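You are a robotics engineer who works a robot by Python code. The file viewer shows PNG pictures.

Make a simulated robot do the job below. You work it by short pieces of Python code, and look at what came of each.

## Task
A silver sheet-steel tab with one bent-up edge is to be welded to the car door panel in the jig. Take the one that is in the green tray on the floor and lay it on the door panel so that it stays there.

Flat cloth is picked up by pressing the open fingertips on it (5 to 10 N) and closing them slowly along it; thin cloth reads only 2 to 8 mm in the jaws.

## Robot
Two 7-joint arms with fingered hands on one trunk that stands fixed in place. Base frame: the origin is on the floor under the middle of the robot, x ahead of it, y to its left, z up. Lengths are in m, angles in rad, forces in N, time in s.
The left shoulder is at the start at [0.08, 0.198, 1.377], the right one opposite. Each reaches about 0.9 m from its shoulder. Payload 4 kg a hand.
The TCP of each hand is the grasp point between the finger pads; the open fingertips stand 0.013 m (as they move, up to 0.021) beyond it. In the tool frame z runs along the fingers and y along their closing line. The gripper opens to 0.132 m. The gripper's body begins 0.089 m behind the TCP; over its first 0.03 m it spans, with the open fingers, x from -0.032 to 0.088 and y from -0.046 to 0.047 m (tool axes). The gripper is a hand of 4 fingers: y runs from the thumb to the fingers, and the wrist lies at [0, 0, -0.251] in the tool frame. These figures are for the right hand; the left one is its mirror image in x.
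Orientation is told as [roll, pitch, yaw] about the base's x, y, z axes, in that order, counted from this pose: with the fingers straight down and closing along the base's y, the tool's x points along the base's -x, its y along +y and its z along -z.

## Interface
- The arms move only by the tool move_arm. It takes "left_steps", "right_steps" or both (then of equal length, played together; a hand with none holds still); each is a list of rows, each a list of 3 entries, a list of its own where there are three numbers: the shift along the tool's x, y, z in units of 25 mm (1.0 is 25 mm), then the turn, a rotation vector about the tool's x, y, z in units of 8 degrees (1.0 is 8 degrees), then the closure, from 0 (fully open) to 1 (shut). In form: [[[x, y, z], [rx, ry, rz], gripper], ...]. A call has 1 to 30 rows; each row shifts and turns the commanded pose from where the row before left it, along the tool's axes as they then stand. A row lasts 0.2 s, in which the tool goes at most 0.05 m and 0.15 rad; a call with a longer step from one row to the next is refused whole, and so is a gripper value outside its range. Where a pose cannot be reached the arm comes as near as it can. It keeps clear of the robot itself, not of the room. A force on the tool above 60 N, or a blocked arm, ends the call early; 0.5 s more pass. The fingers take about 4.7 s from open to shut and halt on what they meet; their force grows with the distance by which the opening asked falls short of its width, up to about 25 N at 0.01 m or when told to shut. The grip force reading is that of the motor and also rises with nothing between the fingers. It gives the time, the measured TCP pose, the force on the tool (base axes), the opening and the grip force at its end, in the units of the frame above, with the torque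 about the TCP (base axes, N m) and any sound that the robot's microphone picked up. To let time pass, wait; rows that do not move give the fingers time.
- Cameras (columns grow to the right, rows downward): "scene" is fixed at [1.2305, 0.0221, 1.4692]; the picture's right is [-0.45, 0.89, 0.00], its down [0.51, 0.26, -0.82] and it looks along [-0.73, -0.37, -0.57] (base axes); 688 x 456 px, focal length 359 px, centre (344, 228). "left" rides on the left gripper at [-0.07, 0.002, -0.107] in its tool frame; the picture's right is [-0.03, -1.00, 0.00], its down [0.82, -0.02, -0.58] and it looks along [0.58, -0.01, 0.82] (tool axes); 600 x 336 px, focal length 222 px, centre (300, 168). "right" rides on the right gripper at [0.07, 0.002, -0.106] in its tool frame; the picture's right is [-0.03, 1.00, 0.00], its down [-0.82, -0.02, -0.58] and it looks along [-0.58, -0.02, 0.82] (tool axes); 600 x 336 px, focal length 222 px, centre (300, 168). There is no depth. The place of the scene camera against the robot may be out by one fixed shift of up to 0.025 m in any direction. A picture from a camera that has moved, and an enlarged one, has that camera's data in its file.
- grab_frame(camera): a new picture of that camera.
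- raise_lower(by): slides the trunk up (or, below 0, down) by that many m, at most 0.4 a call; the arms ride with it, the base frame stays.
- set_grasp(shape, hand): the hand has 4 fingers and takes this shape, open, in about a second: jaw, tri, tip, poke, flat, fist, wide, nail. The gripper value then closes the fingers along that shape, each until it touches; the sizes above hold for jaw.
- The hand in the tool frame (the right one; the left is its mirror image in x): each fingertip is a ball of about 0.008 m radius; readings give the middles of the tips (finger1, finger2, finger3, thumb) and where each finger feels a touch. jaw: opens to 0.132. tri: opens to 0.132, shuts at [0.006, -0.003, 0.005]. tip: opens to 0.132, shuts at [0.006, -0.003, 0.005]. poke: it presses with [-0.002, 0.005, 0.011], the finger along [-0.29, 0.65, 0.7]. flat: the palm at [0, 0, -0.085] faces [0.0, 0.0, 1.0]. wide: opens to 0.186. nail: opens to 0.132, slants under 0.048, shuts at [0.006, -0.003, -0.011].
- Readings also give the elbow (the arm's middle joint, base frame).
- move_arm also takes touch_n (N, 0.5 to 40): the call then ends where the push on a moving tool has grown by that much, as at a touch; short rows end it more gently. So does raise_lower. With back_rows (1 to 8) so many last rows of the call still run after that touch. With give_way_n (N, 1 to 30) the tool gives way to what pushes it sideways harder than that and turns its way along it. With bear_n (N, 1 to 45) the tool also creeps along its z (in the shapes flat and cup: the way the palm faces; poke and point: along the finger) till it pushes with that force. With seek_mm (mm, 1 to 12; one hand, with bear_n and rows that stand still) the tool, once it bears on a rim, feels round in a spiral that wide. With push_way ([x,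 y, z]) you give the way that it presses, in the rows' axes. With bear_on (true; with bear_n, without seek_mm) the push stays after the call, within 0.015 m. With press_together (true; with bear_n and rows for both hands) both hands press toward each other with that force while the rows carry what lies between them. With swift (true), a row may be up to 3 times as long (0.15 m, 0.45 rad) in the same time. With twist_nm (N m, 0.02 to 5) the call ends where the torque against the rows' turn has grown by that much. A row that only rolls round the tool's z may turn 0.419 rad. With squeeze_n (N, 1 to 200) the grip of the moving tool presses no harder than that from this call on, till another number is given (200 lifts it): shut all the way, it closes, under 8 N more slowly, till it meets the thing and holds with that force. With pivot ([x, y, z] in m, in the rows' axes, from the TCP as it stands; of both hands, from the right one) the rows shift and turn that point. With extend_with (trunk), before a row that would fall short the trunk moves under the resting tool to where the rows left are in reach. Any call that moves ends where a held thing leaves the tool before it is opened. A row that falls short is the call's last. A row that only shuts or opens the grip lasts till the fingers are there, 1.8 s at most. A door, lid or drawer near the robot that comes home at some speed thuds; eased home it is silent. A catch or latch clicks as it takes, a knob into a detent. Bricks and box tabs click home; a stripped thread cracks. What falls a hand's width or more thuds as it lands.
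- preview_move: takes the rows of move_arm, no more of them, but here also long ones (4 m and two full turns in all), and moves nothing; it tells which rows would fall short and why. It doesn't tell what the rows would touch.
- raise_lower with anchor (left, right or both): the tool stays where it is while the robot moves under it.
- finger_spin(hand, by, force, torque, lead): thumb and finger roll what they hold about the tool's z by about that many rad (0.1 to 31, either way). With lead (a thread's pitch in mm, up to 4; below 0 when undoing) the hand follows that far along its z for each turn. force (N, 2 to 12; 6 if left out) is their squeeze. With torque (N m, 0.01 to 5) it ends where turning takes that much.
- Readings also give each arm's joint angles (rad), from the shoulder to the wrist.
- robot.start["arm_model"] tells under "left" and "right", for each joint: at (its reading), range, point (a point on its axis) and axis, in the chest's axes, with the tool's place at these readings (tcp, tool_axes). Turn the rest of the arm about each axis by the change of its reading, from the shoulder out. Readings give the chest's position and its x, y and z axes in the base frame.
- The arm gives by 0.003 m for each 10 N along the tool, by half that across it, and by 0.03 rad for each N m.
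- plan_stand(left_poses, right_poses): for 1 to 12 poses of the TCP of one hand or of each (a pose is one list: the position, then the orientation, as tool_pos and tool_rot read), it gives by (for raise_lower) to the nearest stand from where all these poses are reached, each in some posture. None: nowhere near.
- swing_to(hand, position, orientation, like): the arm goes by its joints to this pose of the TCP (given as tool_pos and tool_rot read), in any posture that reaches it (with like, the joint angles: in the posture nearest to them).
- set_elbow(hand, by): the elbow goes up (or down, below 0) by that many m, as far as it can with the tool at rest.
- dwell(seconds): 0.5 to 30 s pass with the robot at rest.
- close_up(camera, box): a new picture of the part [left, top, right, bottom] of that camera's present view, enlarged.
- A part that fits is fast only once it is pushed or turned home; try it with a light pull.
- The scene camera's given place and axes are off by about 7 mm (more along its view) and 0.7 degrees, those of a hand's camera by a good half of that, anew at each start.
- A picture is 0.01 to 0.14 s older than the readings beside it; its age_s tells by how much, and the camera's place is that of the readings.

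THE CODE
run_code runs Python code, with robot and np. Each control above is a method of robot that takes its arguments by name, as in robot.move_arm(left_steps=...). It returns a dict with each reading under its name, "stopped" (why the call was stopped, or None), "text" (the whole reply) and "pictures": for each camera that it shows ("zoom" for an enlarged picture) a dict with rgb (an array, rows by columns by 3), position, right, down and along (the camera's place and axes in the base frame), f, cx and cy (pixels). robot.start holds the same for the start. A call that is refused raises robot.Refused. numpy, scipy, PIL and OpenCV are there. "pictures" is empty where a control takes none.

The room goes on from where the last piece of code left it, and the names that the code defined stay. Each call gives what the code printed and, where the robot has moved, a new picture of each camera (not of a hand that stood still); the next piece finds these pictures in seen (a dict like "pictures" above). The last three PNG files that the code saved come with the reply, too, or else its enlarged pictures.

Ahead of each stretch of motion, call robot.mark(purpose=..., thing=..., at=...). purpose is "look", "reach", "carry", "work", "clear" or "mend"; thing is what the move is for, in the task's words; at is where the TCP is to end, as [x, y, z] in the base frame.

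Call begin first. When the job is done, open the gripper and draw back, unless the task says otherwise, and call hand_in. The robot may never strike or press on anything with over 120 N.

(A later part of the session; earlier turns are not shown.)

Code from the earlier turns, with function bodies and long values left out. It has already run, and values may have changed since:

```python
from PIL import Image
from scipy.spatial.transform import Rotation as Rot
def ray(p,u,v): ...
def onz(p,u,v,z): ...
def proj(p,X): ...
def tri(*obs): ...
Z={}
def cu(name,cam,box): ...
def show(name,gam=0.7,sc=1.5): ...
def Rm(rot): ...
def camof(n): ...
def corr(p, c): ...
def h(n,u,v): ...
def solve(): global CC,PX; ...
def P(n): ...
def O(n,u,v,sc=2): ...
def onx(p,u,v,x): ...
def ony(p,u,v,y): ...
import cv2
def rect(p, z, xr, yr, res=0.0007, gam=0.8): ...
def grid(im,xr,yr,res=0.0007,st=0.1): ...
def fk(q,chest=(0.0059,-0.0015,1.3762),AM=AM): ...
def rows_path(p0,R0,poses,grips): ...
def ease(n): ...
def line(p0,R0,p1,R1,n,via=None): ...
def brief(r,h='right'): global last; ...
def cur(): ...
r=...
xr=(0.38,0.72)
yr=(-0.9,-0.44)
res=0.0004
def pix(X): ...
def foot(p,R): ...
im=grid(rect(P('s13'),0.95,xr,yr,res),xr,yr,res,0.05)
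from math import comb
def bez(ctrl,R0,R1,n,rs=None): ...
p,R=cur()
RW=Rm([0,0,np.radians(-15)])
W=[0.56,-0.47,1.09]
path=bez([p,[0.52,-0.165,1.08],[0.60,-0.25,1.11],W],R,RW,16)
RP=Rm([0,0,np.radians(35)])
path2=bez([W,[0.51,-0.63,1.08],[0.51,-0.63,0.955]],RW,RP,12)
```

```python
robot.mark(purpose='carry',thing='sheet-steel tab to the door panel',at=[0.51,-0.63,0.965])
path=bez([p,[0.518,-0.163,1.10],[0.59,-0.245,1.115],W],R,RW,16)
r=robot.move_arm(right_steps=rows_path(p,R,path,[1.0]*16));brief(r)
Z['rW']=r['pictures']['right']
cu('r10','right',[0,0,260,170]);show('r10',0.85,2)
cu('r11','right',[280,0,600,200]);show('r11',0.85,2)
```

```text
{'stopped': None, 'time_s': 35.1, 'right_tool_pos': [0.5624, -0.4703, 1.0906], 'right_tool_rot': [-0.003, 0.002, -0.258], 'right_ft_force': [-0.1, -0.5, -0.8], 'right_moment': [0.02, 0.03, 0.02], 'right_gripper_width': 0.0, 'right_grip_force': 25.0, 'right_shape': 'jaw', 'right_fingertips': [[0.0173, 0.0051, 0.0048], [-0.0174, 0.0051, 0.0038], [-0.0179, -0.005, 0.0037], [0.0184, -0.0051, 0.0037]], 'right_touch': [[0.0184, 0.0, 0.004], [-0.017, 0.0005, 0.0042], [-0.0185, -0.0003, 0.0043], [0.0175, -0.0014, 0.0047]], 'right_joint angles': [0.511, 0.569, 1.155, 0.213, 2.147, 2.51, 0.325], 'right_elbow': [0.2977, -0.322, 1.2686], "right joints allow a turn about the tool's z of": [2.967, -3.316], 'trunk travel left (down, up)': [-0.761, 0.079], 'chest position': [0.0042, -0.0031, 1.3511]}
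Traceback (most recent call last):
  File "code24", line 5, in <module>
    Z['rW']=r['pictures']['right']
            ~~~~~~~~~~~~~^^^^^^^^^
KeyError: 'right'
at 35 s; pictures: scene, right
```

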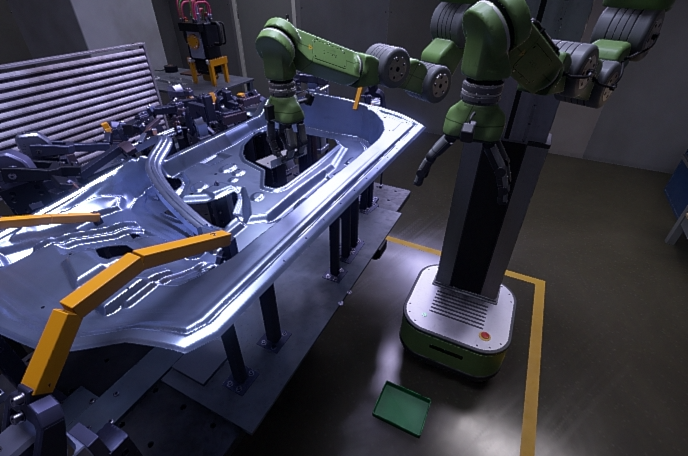

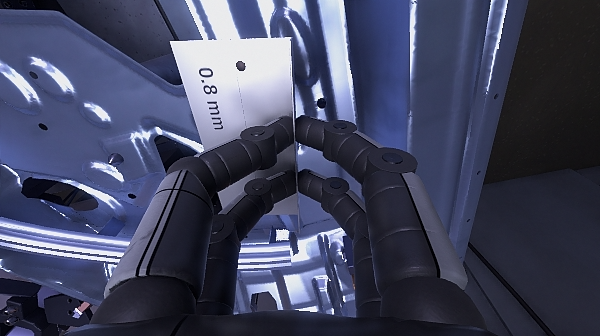

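```python
Z['rW']=seen['right']
cu('r10','right',[0,0,220,124]);show('r10',0.85,2)
cu('r11','right',[0,95,220,219]);show('r11',0.85,2)
ims=[grid(rect(P(n),0.947,xr,yr,0.0006),xr,yr,0.0006,0.05) for n in ['s13','rW']]
Image.fromarray(np.hstack(ims)).save('top.png')
```

```text
at 35 s; pictures: r10.png, r11.png, top.png
```

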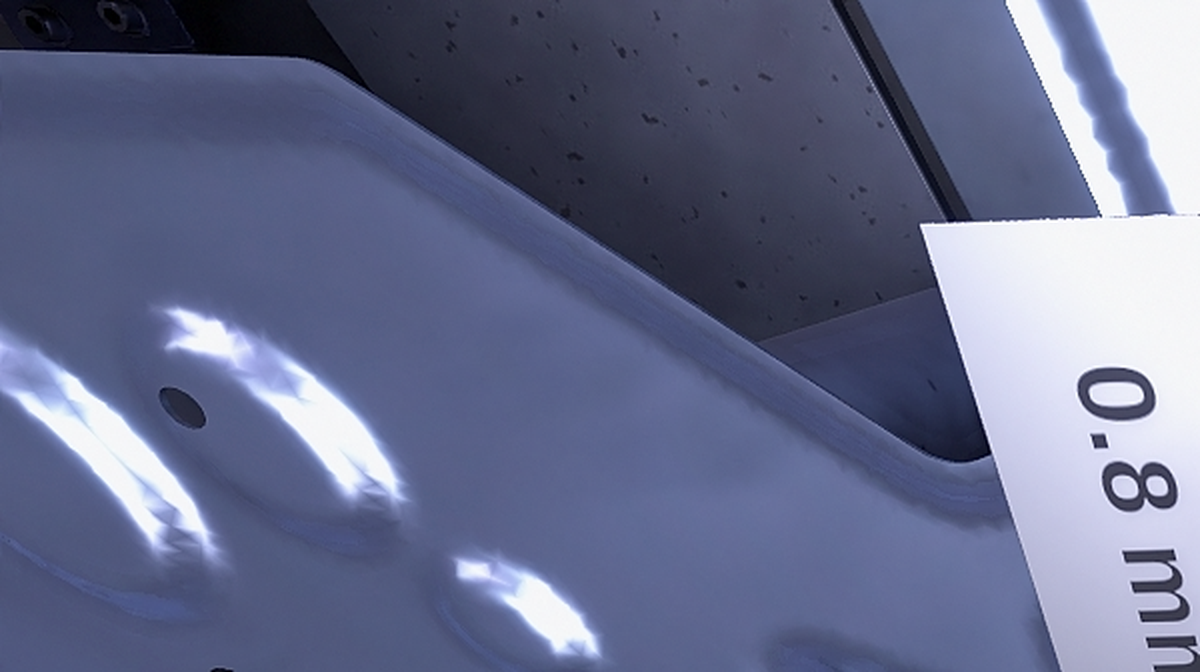

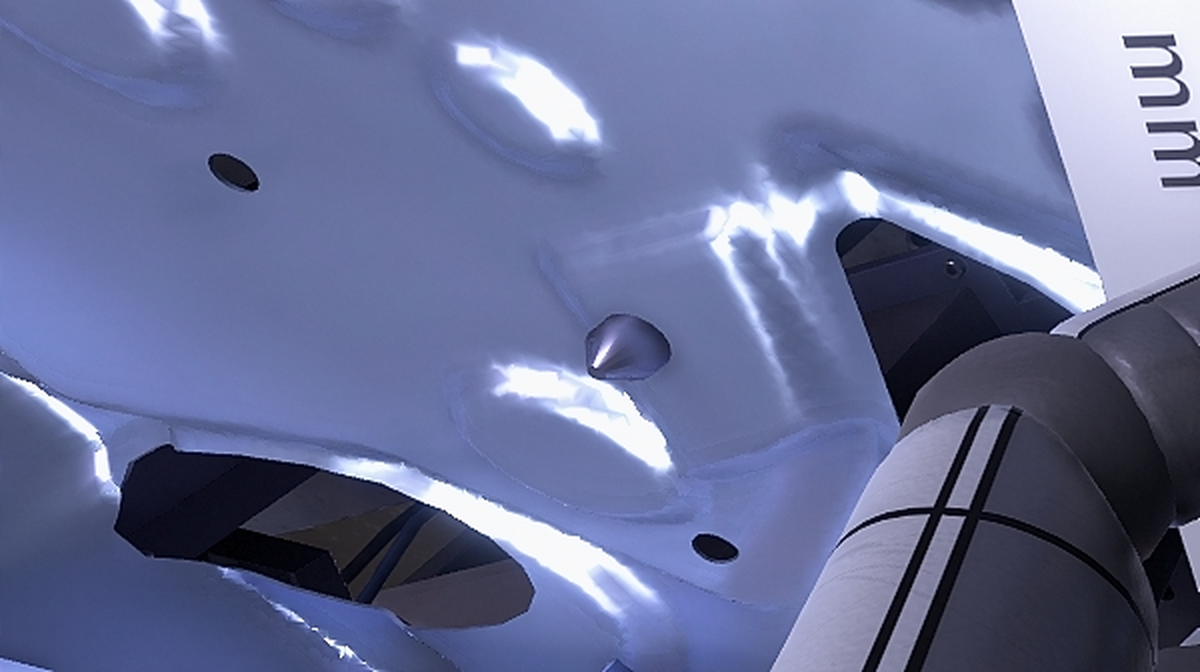

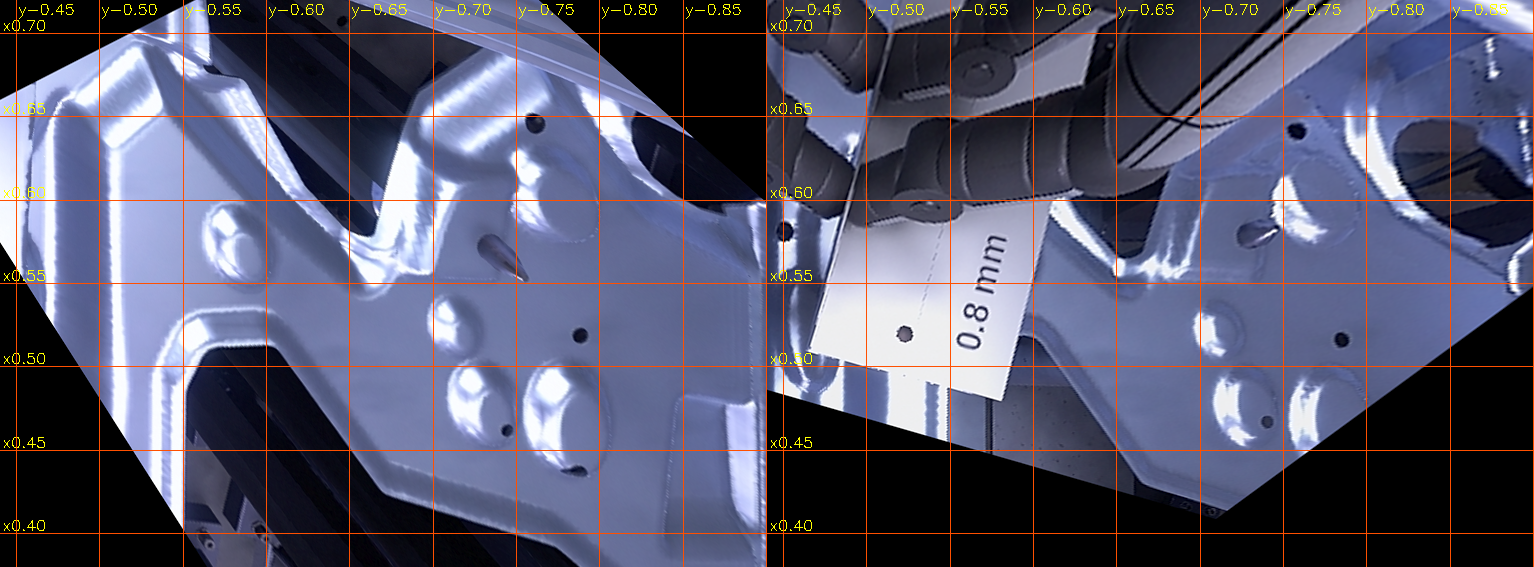

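```python
for n,a_,b_ in [('bump hole',O('r10',183,408),O('s13',728,315)),('hole',O('r11',233,172),O('s13',485,360)),('hole2',O('r11',715,548),O('s13',226,573)),('rim c1',O('r10',312,60),O('s13',1002,316)),('rim c2',O('r10',945,461),O('s13',1000,488)),('pin',O('r11',593,372),O('s13',490,431)),('notch',O('r11',855,221),O('s13',690,548))]:
    print(n,tri(a_,b_))
xr=(0.42,0.66);yr=(-0.78,-0.52);res=0.0004
RP=Rm([0,0,np.radians(34)]);T=np.array([0.507,-0.634,0.961])
ims=[]
for n in ['s13','rW']:
    im=grid(rect(P(n),0.947,xr,yr,res),xr,yr,res,0.05)
    cv2.polylines(im,[np.array([pix(x) for x in foot(T,RP)])],True,(0,255,0),1)
    cv2.circle(im,pix(T+RP@np.array([0,-0.023,0])),4,(0,255,0),-1)
    for sx in (-1,1): cv2.circle(im,pix(T+RP@np.array([sx*0.018,0.005,0])),20,(255,255,0),1)
    ims.append(im)
Image.fromarray(np.hstack(ims)).save('top.png')
```

```text
bump hole (array([ 0.4675, -0.7378,  0.95  ]), [0.001, 0.001])
hole (array([ 0.5165, -0.7895,  0.9448]), [0.0013, 0.0013])
hole2 (array([ 0.6437, -0.7631,  0.9441]), [0.0013, 0.0013])
rim c1 (array([ 0.4309, -0.6635,  0.9508]), [0.0007, 0.0007])
rim c2 (array([ 0.5173, -0.5991,  0.9505]), [0.0007, 0.0007])
pin (array([ 0.577 , -0.726 ,  0.9653]), [0.0009, 0.0009])
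notch (array([ 0.5686, -0.6665,  0.9384]), [0.0024, 0.0024])
at 35 s; pictures: top.png
```

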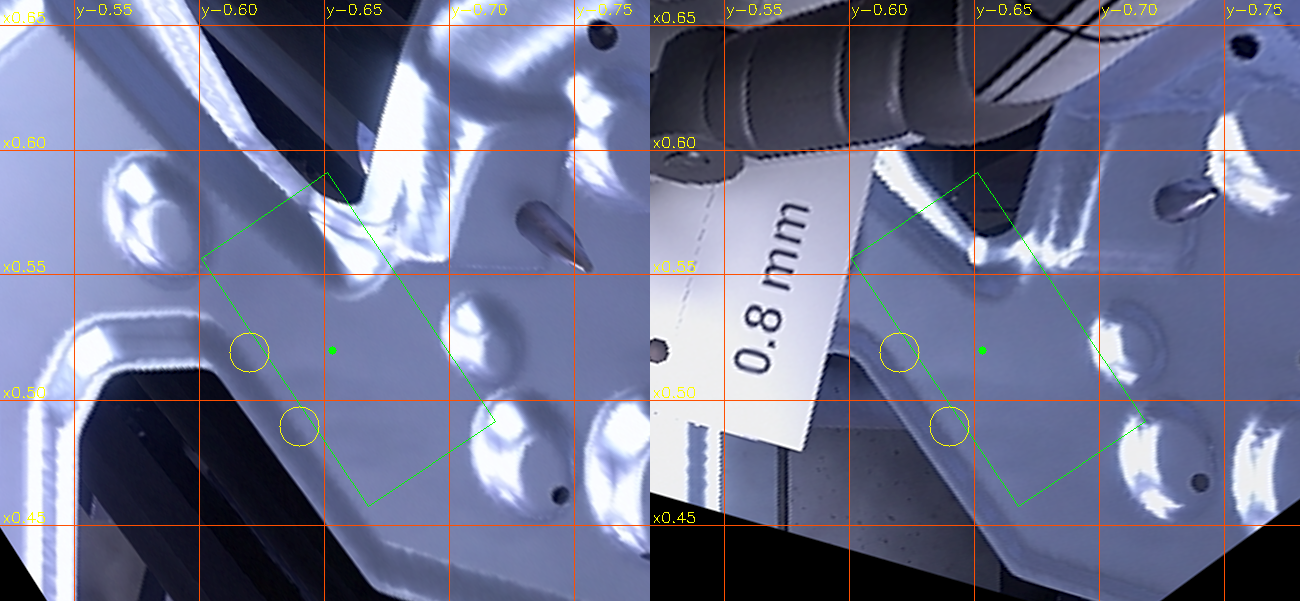

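```python
T=np.array([0.512,-0.632,0.959])
robot.mark(purpose='carry',thing='sheet-steel tab onto the door panel',at=list(map(float,T)))
p,R=cur()
path=bez([p,[0.52,-0.615,1.085],T+[0,0,0.06],T+[0,0,0.015]],R,RP,13)
rows=rows_path(p,R,path,[1.0]*13)
pv=robot.preview_move(right_steps=rows)['text'];print(pv)
if pv.startswith('every'):
    r=robot.move_arm(right_steps=rows);brief(r)
    cu('s15','scene',[170,140,300,226]);show('s15',0.8,2)
    cu('r12','right',[100,0,500,260]);show('r12',0.8,2)
```

```text
every row is in reach
right fingertips at the last pose, as now bent (base frame): [[0.491, -0.637, 0.969], [0.521, -0.617, 0.97], [0.527, -0.625, 0.97], [0.497, -0.645, 0.969]]
{'stopped': None, 'time_s': 38.2, 'right_tool_pos': [0.5091, -0.6331, 0.973], 'right_tool_rot': [0.006, -0.003, 0.593], 'right_ft_force': [-0.1, 0.4, -0.8], 'right_moment': [0.0, 0.0, -0.01], 'right_gripper_width': 0.0, 'right_grip_force': 25.2, 'right_shape': 'jaw', 'right_fingertips': [[0.0173, 0.0051, 0.0048], [-0.0174, 0.0051, 0.0038], [-0.0179, -0.005, 0.0037], [0.0184, -0.0051, 0.0037]], 'right_touch': [[0.0184, 0.0005, 0.0048], [-0.0185, -0.0008, 0.0047], [-0.0175, -0.0015, 0.0041], [0.0184, -0.0011, 0.0049]], 'right_joint angles': [0.796, 0.883, 0.536, 0.188, 2.505, 1.962, -0.461], 'right_elbow': [0.2899, -0.4132, 1.252], "right joints allow a turn about the tool's z of": [3.491, -2.618], 'trunk travel left (down, up)': [-0.766, 0.074], 'chest position': [0.0041, -0.0037, 1.35]}
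at 38 s; pictures: scene, right, s15.png, r12.png
```

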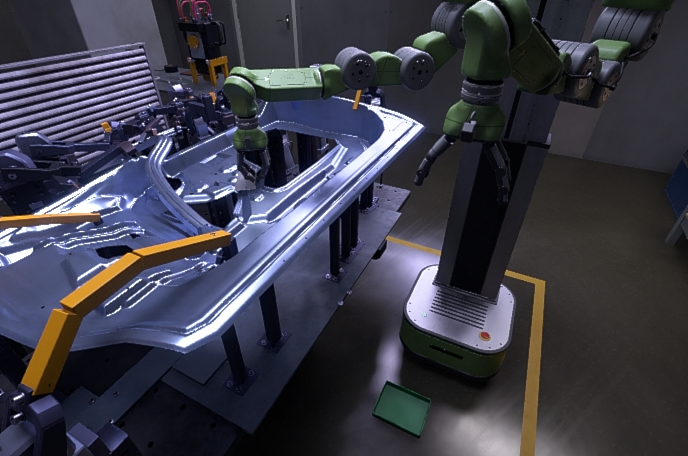

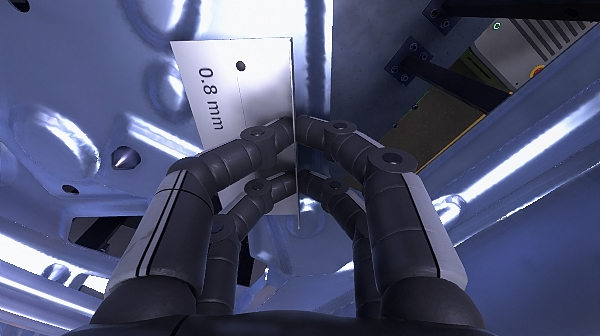

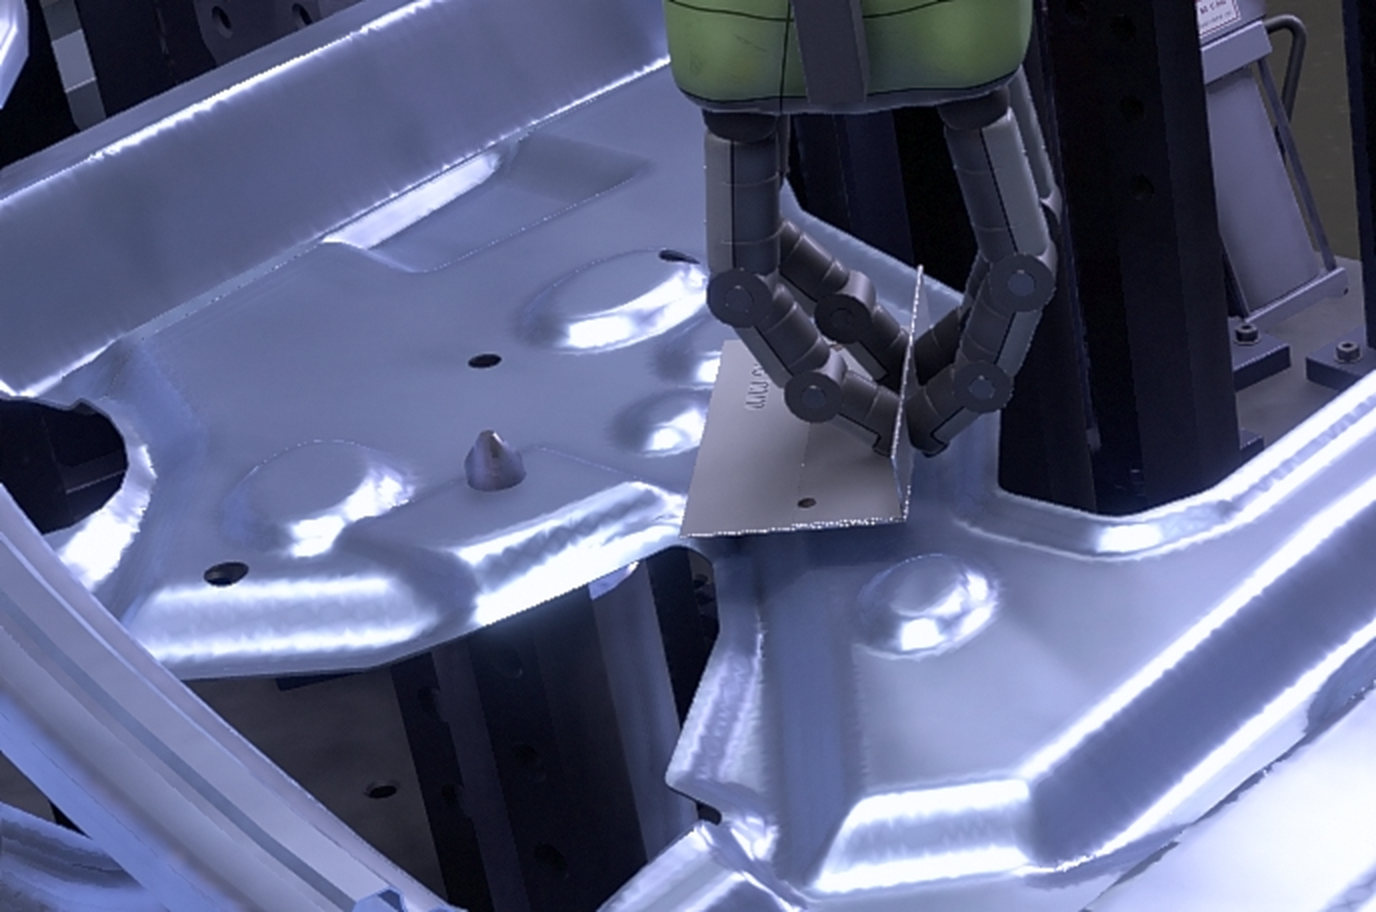

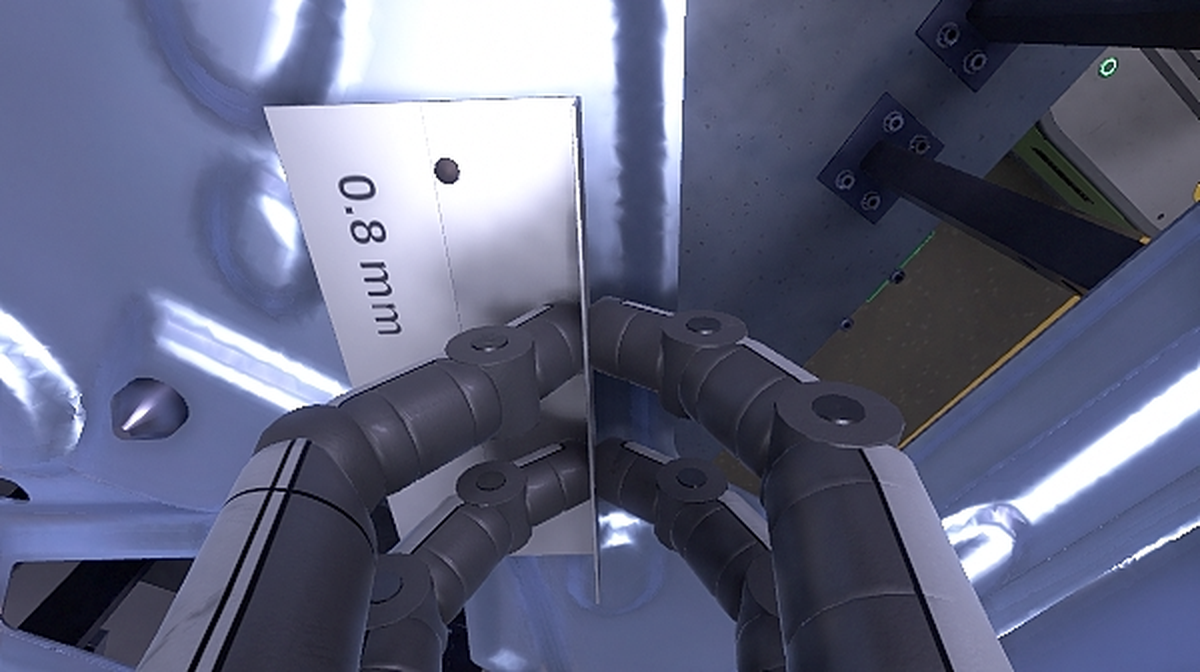

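```python
p,R=cur()
# tab corners in the tool frame, from the hand camera
pp=P('r12');zt=p[2]-0.0135
cs=[onz(pp,u/2,v/2,zt) for u,v in [(579,98),(596,554),(264,107)]]
cs=[cs[0],cs[1],cs[1]+cs[2]-cs[0],cs[2]]
print([R.T@(c-p) for c in cs])
sh=R@np.array([-0.004,0.003,0]);print(p+sh)
ims=[]
for n in ['s13','r12']:
    im=grid(rect(P(n),0.945,xr,yr,res),xr,yr,res,0.05)
    cv2.polylines(im,[np.array([pix(x) for x in cs])],True,(255,0,0),1)
    cv2.polylines(im,[np.array([pix(x+sh) for x in cs])],True,(0,200,0),1)
    ims.append(im)
Image.fromarray(np.hstack(ims)).save('top.png')
```

```text
[array([ 0.0622, -0.0025,  0.0133]), array([-0.0583, -0.0027,  0.0137]), array([-0.0583, -0.0612,  0.0133]), array([ 0.0622, -0.061 ,  0.0129])]
[ 0.5107 -0.6284  0.973 ]
at 38 s; pictures: top.png
```

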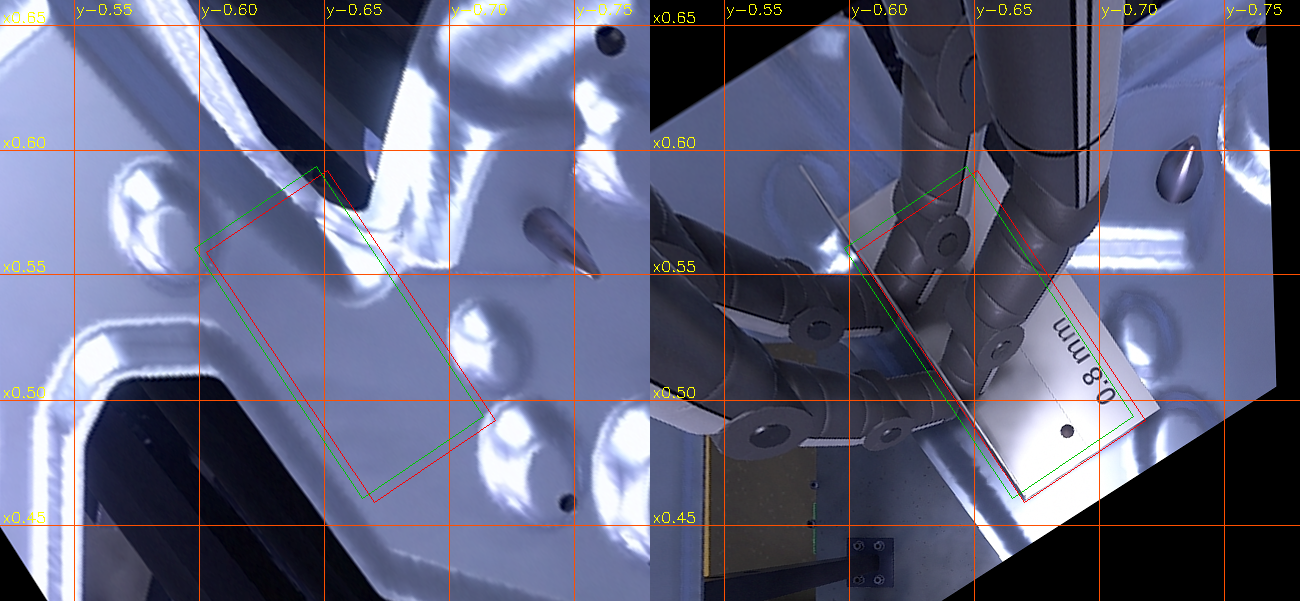

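```python
sh=R@np.array([-0.004,0.0025,0]);sh[2]=0
path=[(p+sh*min(1,(i+1)/2)-np.array([0,0,dz]),R) for i,dz in enumerate([0.004,0.008,0.0105,0.012,0.0135,0.015,0.0165,0.018,0.0195,0.021])]
r=robot.move_arm(right_steps=rows_path(p,R,path,[1.0]*len(path)),touch_n=2.5);brief(r)
cu('s16','scene',[190,150,305,226]);show('s16',0.8,2)
cu('r13','right',[100,0,500,260]);show('r13',0.8,2)
```

```text
{'stopped': "stopped in row 4 (right hand): the force on the tool changed by as much as was asked; the commanded pose now lies on the row's line, as far along as the tool got", 'time_s': 39.5, 'right_tool_pos': [0.5101, -0.628, 0.9654], 'right_tool_rot': [0.005, 0.001, 0.593], 'right_ft_force': [-0.5, 0.2, 0.8], 'right_moment': [-0.07, 0.03, 0.01], 'right_gripper_width': 0.0, 'right_grip_force': 24.8, 'right_shape': 'jaw', 'right_fingertips': [[0.0173, 0.0051, 0.0048], [-0.0174, 0.0051, 0.0038], [-0.0179, -0.005, 0.0037], [0.0184, -0.0051, 0.0037]], 'right_touch': [[0.0169, 0.0004, 0.0037], [-0.0178, 0.0008, 0.0036], [-0.0179, 0.0003, 0.0039], [0.0176, -0.0015, 0.005]], 'right_joint angles': [0.785, 0.859, 0.538, 0.222, 2.494, 1.977, -0.457], 'right_elbow': [0.2912, -0.4095, 1.245], "right joints allow a turn about the tool's z of": [3.491, -2.618], 'trunk travel left (down, up)': [-0.755, 0.085], 'chest position': [0.0049, -0.0032, 1.3445]}
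{'stopped in row 4 (right hand)': "the force on the tool changed by as much as was asked; the commanded pose now lies on the row's line, as far along as the tool got"}
at 39 s; pictures: scene, right, s16.png, r13.png
```

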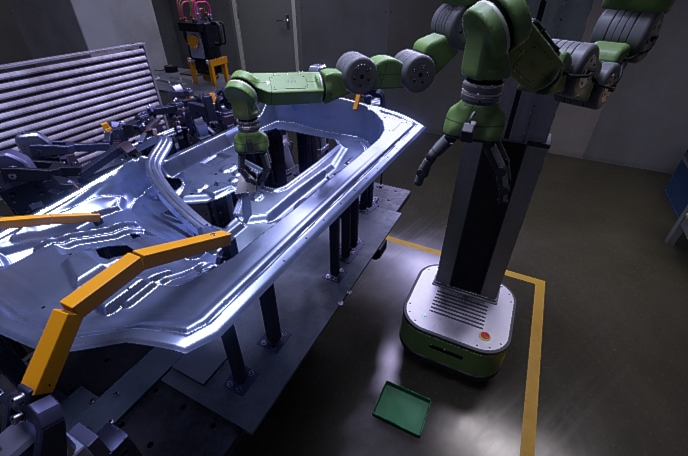

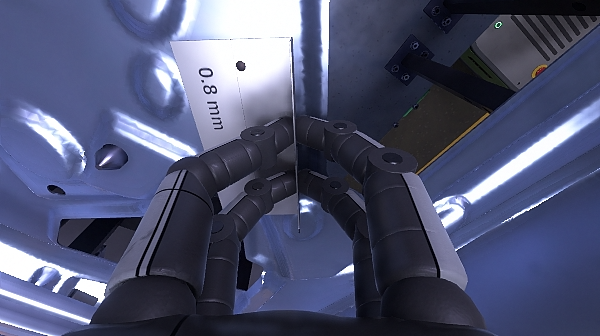

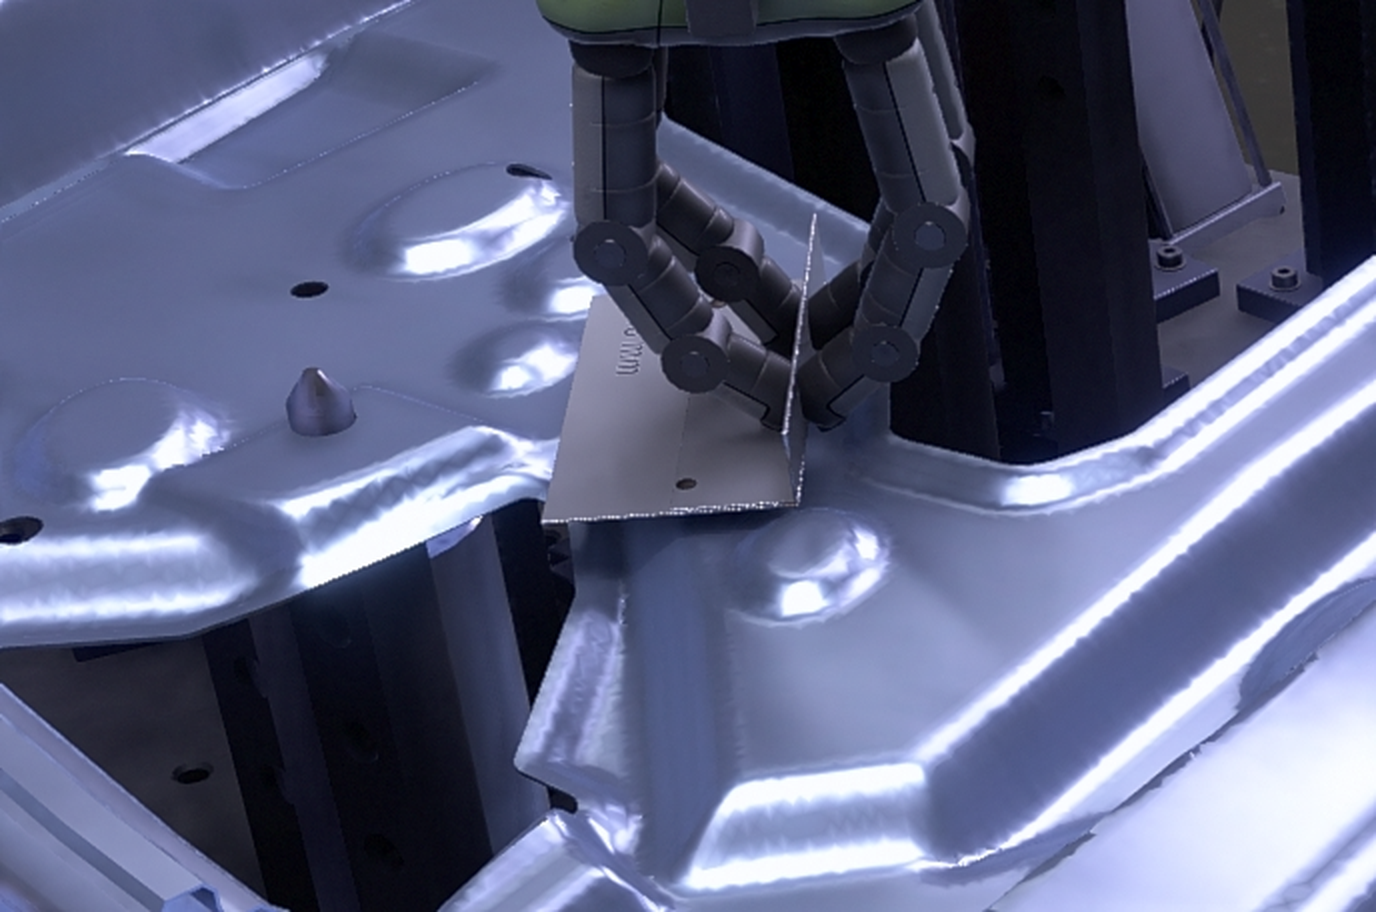

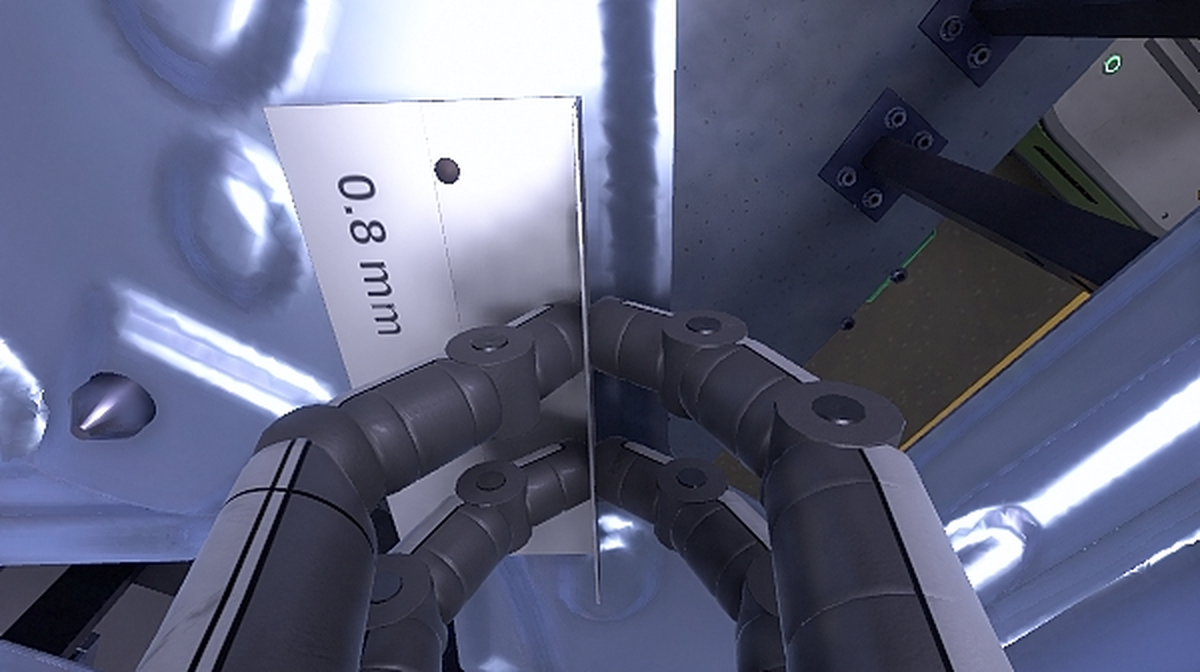

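```python
robot.mark(purpose='clear',thing='sheet-steel tab on the door panel',at=[0.54,-0.53,1.11])
r=robot.move_arm(right_steps=[[[0,0,0],[0,0,0],0.85]]);brief(r)
cu('s17','scene',[190,150,305,226]);show('s17',0.8,2)
cu('r14','right',[100,0,500,260]);show('r14',0.8,2)
```

```text
{'stopped': None, 'time_s': 40.8, 'right_tool_pos': [0.5109, -0.6264, 0.9672], 'right_tool_rot': [0.003, -0.001, 0.593], 'right_ft_force': [-0.8, 0.0, 1.6], 'right_mean force': [0.33, -0.04, 0.63], 'right_moment': [-0.05, 0.01, -0.04], 'right_gripper_width': 0.0222, 'right_grip_force': 0.0, 'right_shape': 'jaw', 'right_fingertips': [[0.0177, 0.0183, 0.0055], [-0.0182, 0.018, 0.0047], [-0.0177, -0.0177, 0.0043], [0.0188, -0.0202, 0.0056]], 'right_touch': [None, None, None, [0.0215, -0.0226, 0.0139]], 'right_joint angles': [0.787, 0.853, 0.543, 0.222, 2.494, 1.979, -0.459], 'right_elbow': [0.2912, -0.4095, 1.245], "right joints allow a turn about the tool's z of": [3.491, -2.618], 'trunk travel left (down, up)': [-0.755, 0.085], 'chest position': [0.0044, -0.003, 1.3452]}
at 41 s; pictures: scene, right, s17.png, r14.png
```

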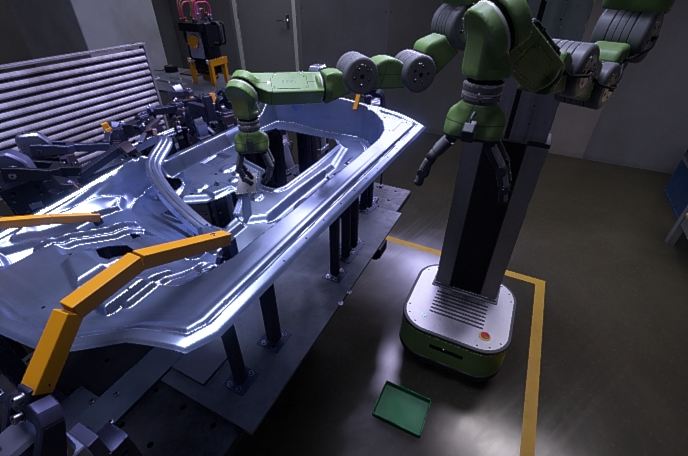

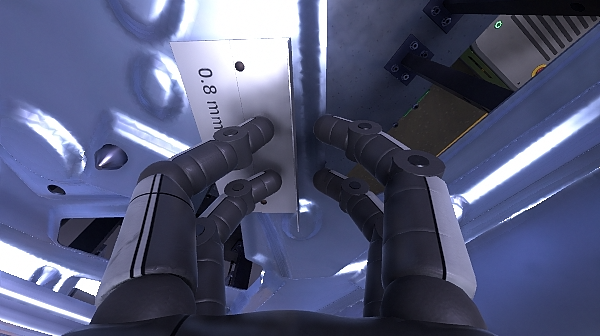

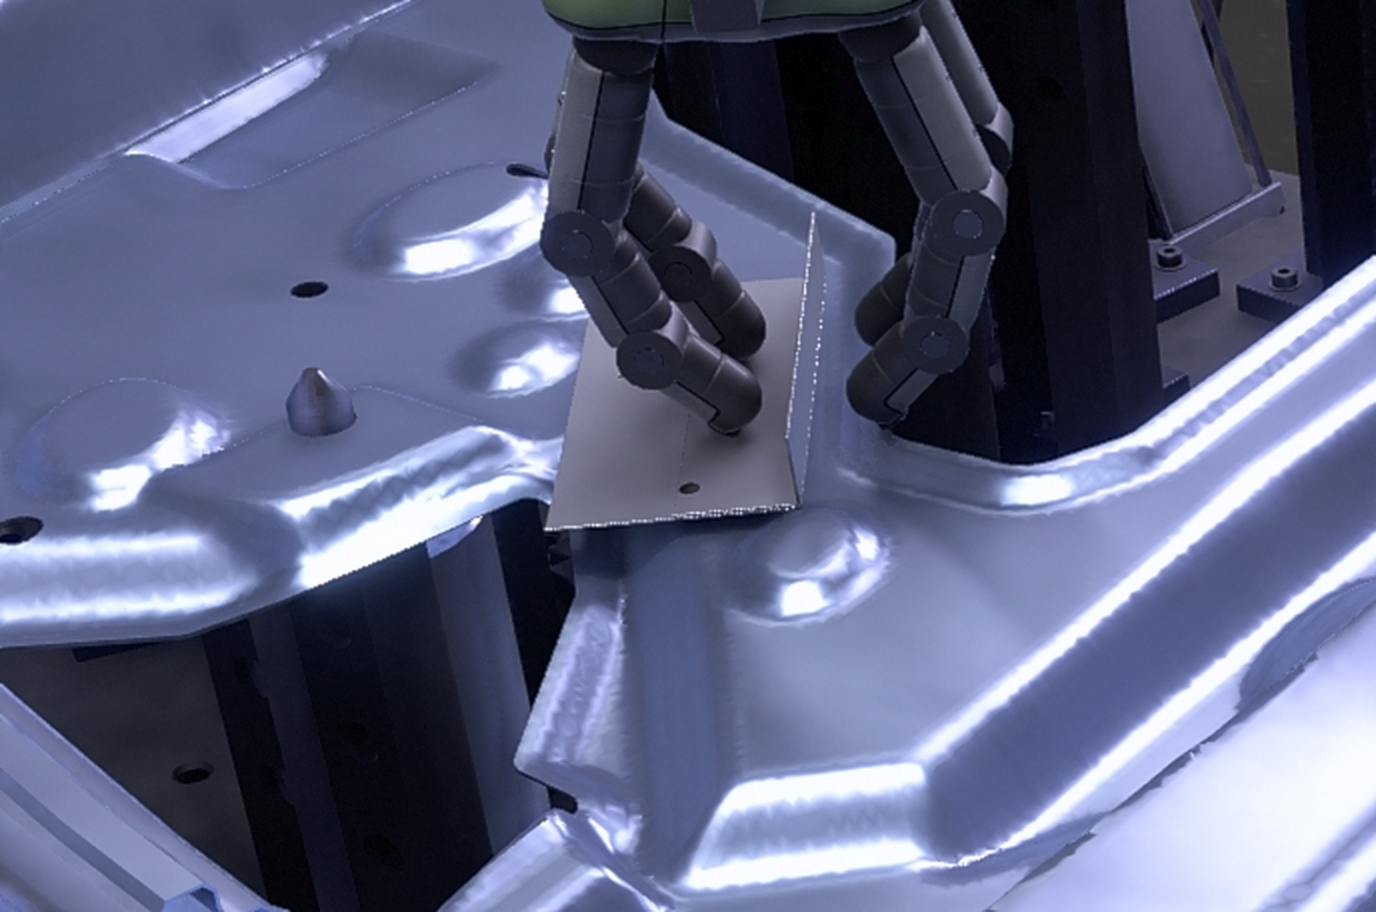

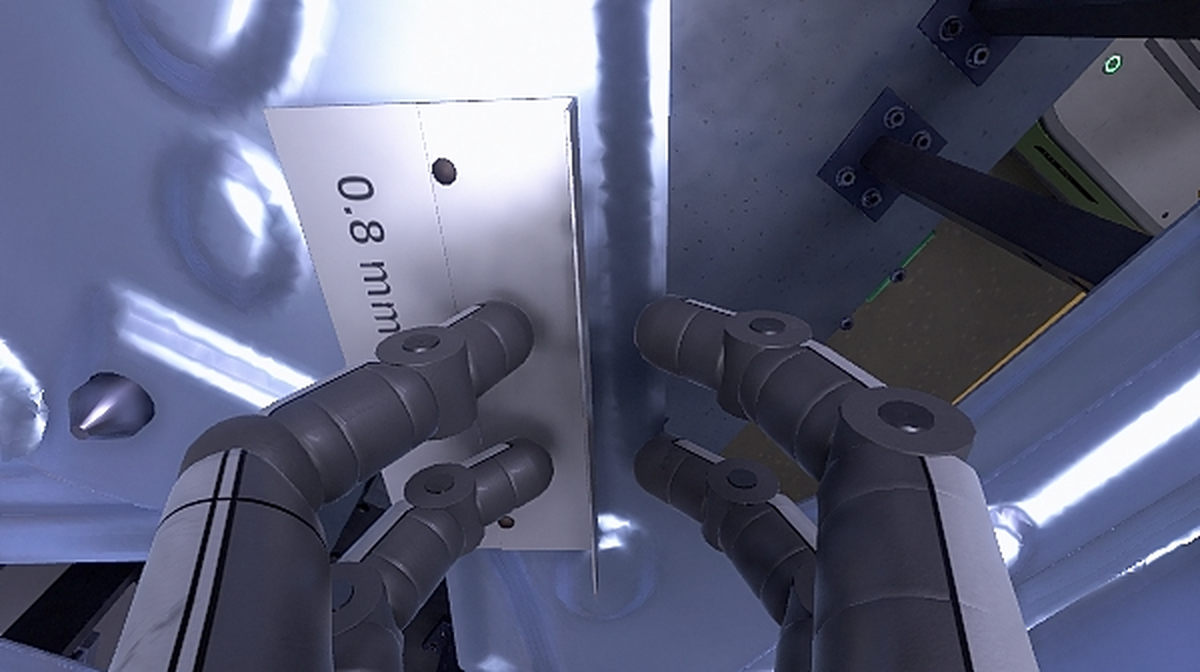

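```python
p,R=cur()
E=[0.54,-0.53,1.11]
path=bez([p,p+[0,0,0.08],[0.515,-0.60,1.10],E],R,R,12)
gr=[0.85,0.85,0.85]+list(np.linspace(0.7,0,9))
rows=rows_path(p,R,path,gr)
pv=robot.preview_move(right_steps=rows)['text'];print(pv)
if pv.startswith('every'):
    r=robot.move_arm(right_steps=rows);brief(r)
    cu('s18','scene',[190,150,305,226]);show('s18',0.8,2)
```

```text
every row is in reach
right fingertips at the last pose, as now bent (base frame): [[0.514, -0.525, 1.103], [0.544, -0.505, 1.104], [0.564, -0.535, 1.104], [0.536, -0.557, 1.103]]
{'stopped': None, 'time_s': 43.7, 'right_tool_pos': [0.5387, -0.5299, 1.1088], 'right_tool_rot': [0.003, -0.001, 0.593], 'right_ft_force': [0.4, 1.1, -0.6], 'right_moment': [-0.02, 0.0, 0.01], 'right_gripper_width': 0.0976, 'right_grip_force': 0.1, 'right_shape': 'jaw', 'right_fingertips': [[0.018, 0.0596, 0.006], [-0.0182, 0.0598, 0.0054], [-0.0179, -0.06, 0.0064], [0.0172, -0.0613, 0.0062]], 'right_joint angles': [0.63, 0.712, 1.133, 0.056, 2.208, 2.44, -0.59], 'right_elbow': [0.2907, -0.3527, 1.2958], "right joints allow a turn about the tool's z of": [3.84, -2.443], 'trunk travel left (down, up)': [-0.763, 0.077], 'chest position': [0.0039, -0.0022, 1.3457]}
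at 44 s; pictures: scene, right, s18.png
```

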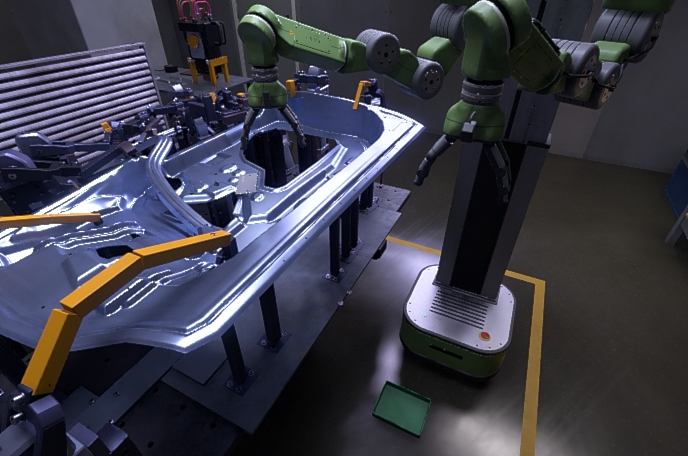

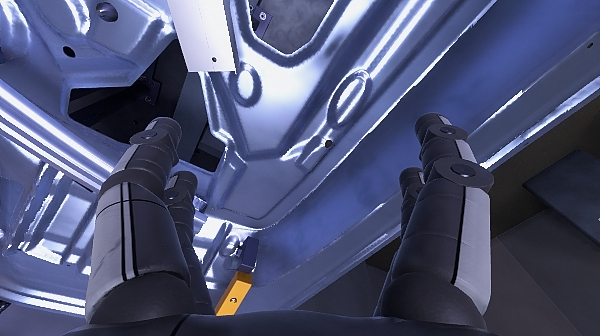

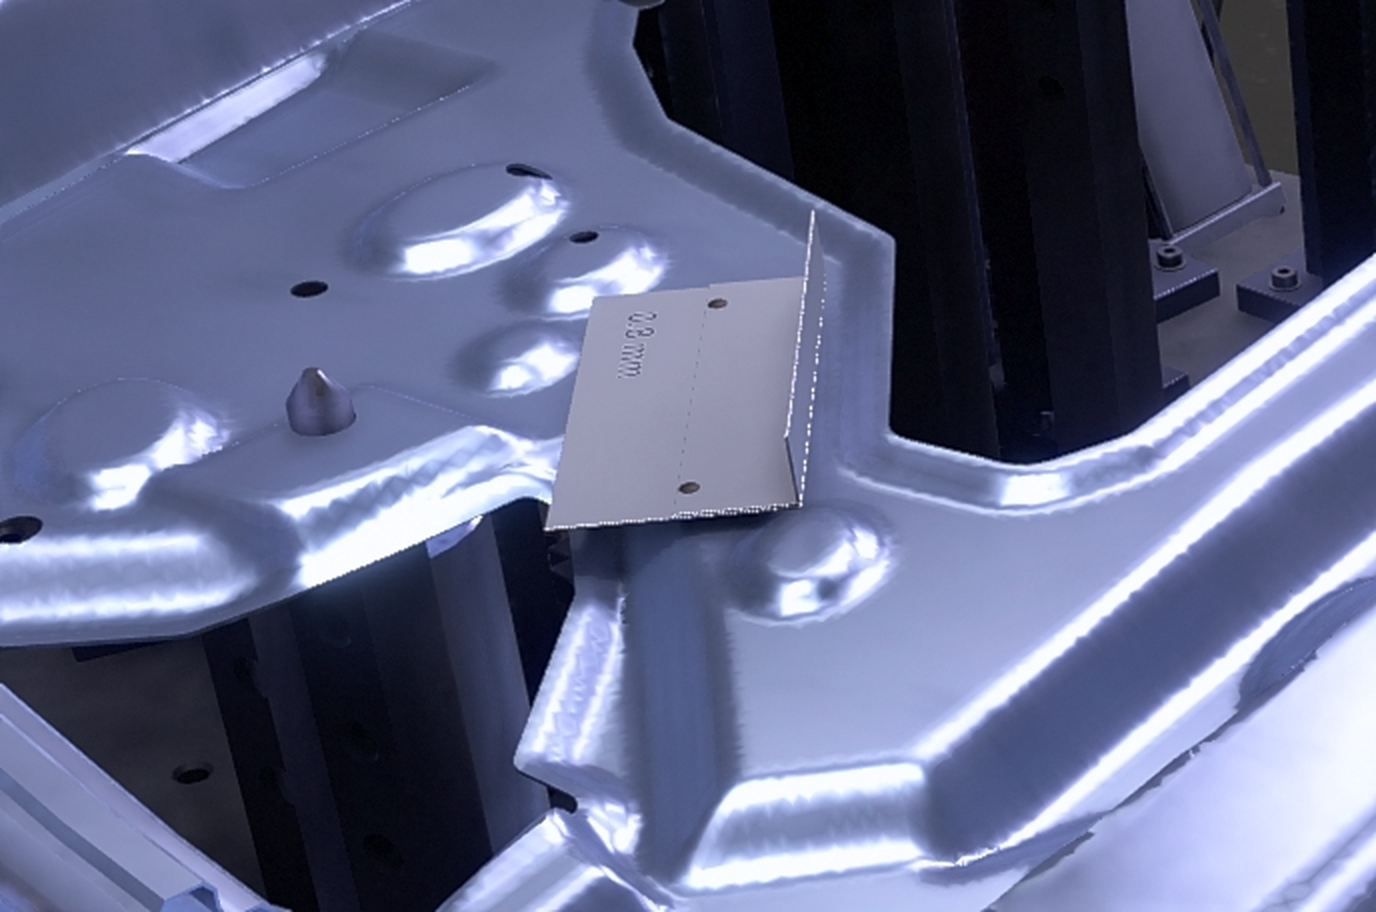

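```python
r=robot.dwell(seconds=2);brief(r)
cu('s19','scene',[190,150,305,226]);show('s19',0.8,2)
g=lambda n:cv2.cvtColor(np.ascontiguousarray(Z[n]['rgb']),cv2.COLOR_RGB2GRAY)
q=np.array([[[688/2,488/2]],[[717/2,303/2]],[[635/2,340/2]]],'f4')
print('tab drift px',cv2.calcOpticalFlowPyrLK(g('s18'),g('s19'),q,None,winSize=(15,15),maxLevel=1)[0]-q)
cu('s20','scene',[360,370,450,445])
Image.fromarray(np.hstack([Z['sA']['rgb'],Z['s20']['rgb']])).save('tray.png')
```

```text
{'stopped': None, 'time_s': 46.1, 'right_tool_pos': [0.5387, -0.5301, 1.1089], 'right_tool_rot': [0.005, -0.003, 0.594], 'right_ft_force': [-0.4, 0.2, -0.7], 'right_mean force': [0.18, -0.08, 0.09], 'right_moment': [0.01, -0.02, -0.03], 'right_gripper_width': 0.1322, 'right_grip_force': 0.1, 'right_shape': 'jaw', 'right_fingertips': [[0.0177, 0.0751, 0.006], [-0.0179, 0.0746, 0.0058], [-0.0176, -0.0749, 0.0059], [0.0182, -0.0739, 0.0061]], 'right_joint angles': [0.632, 0.714, 1.131, 0.054, 2.208, 2.44, -0.59], 'right_elbow': [0.2907, -0.3527, 1.2958], 'trunk travel left (down, up)': [-0.755, 0.085], 'chest position': [0.0038, -0.0024, 1.3457]}
tab drift px [[[ 0.0056  0.0044]]

 [[ 0.0058 -0.0038]]

 [[ 0.0054 -0.0023]]]
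at 46 s; pictures: scene, s19.png, tray.png
```

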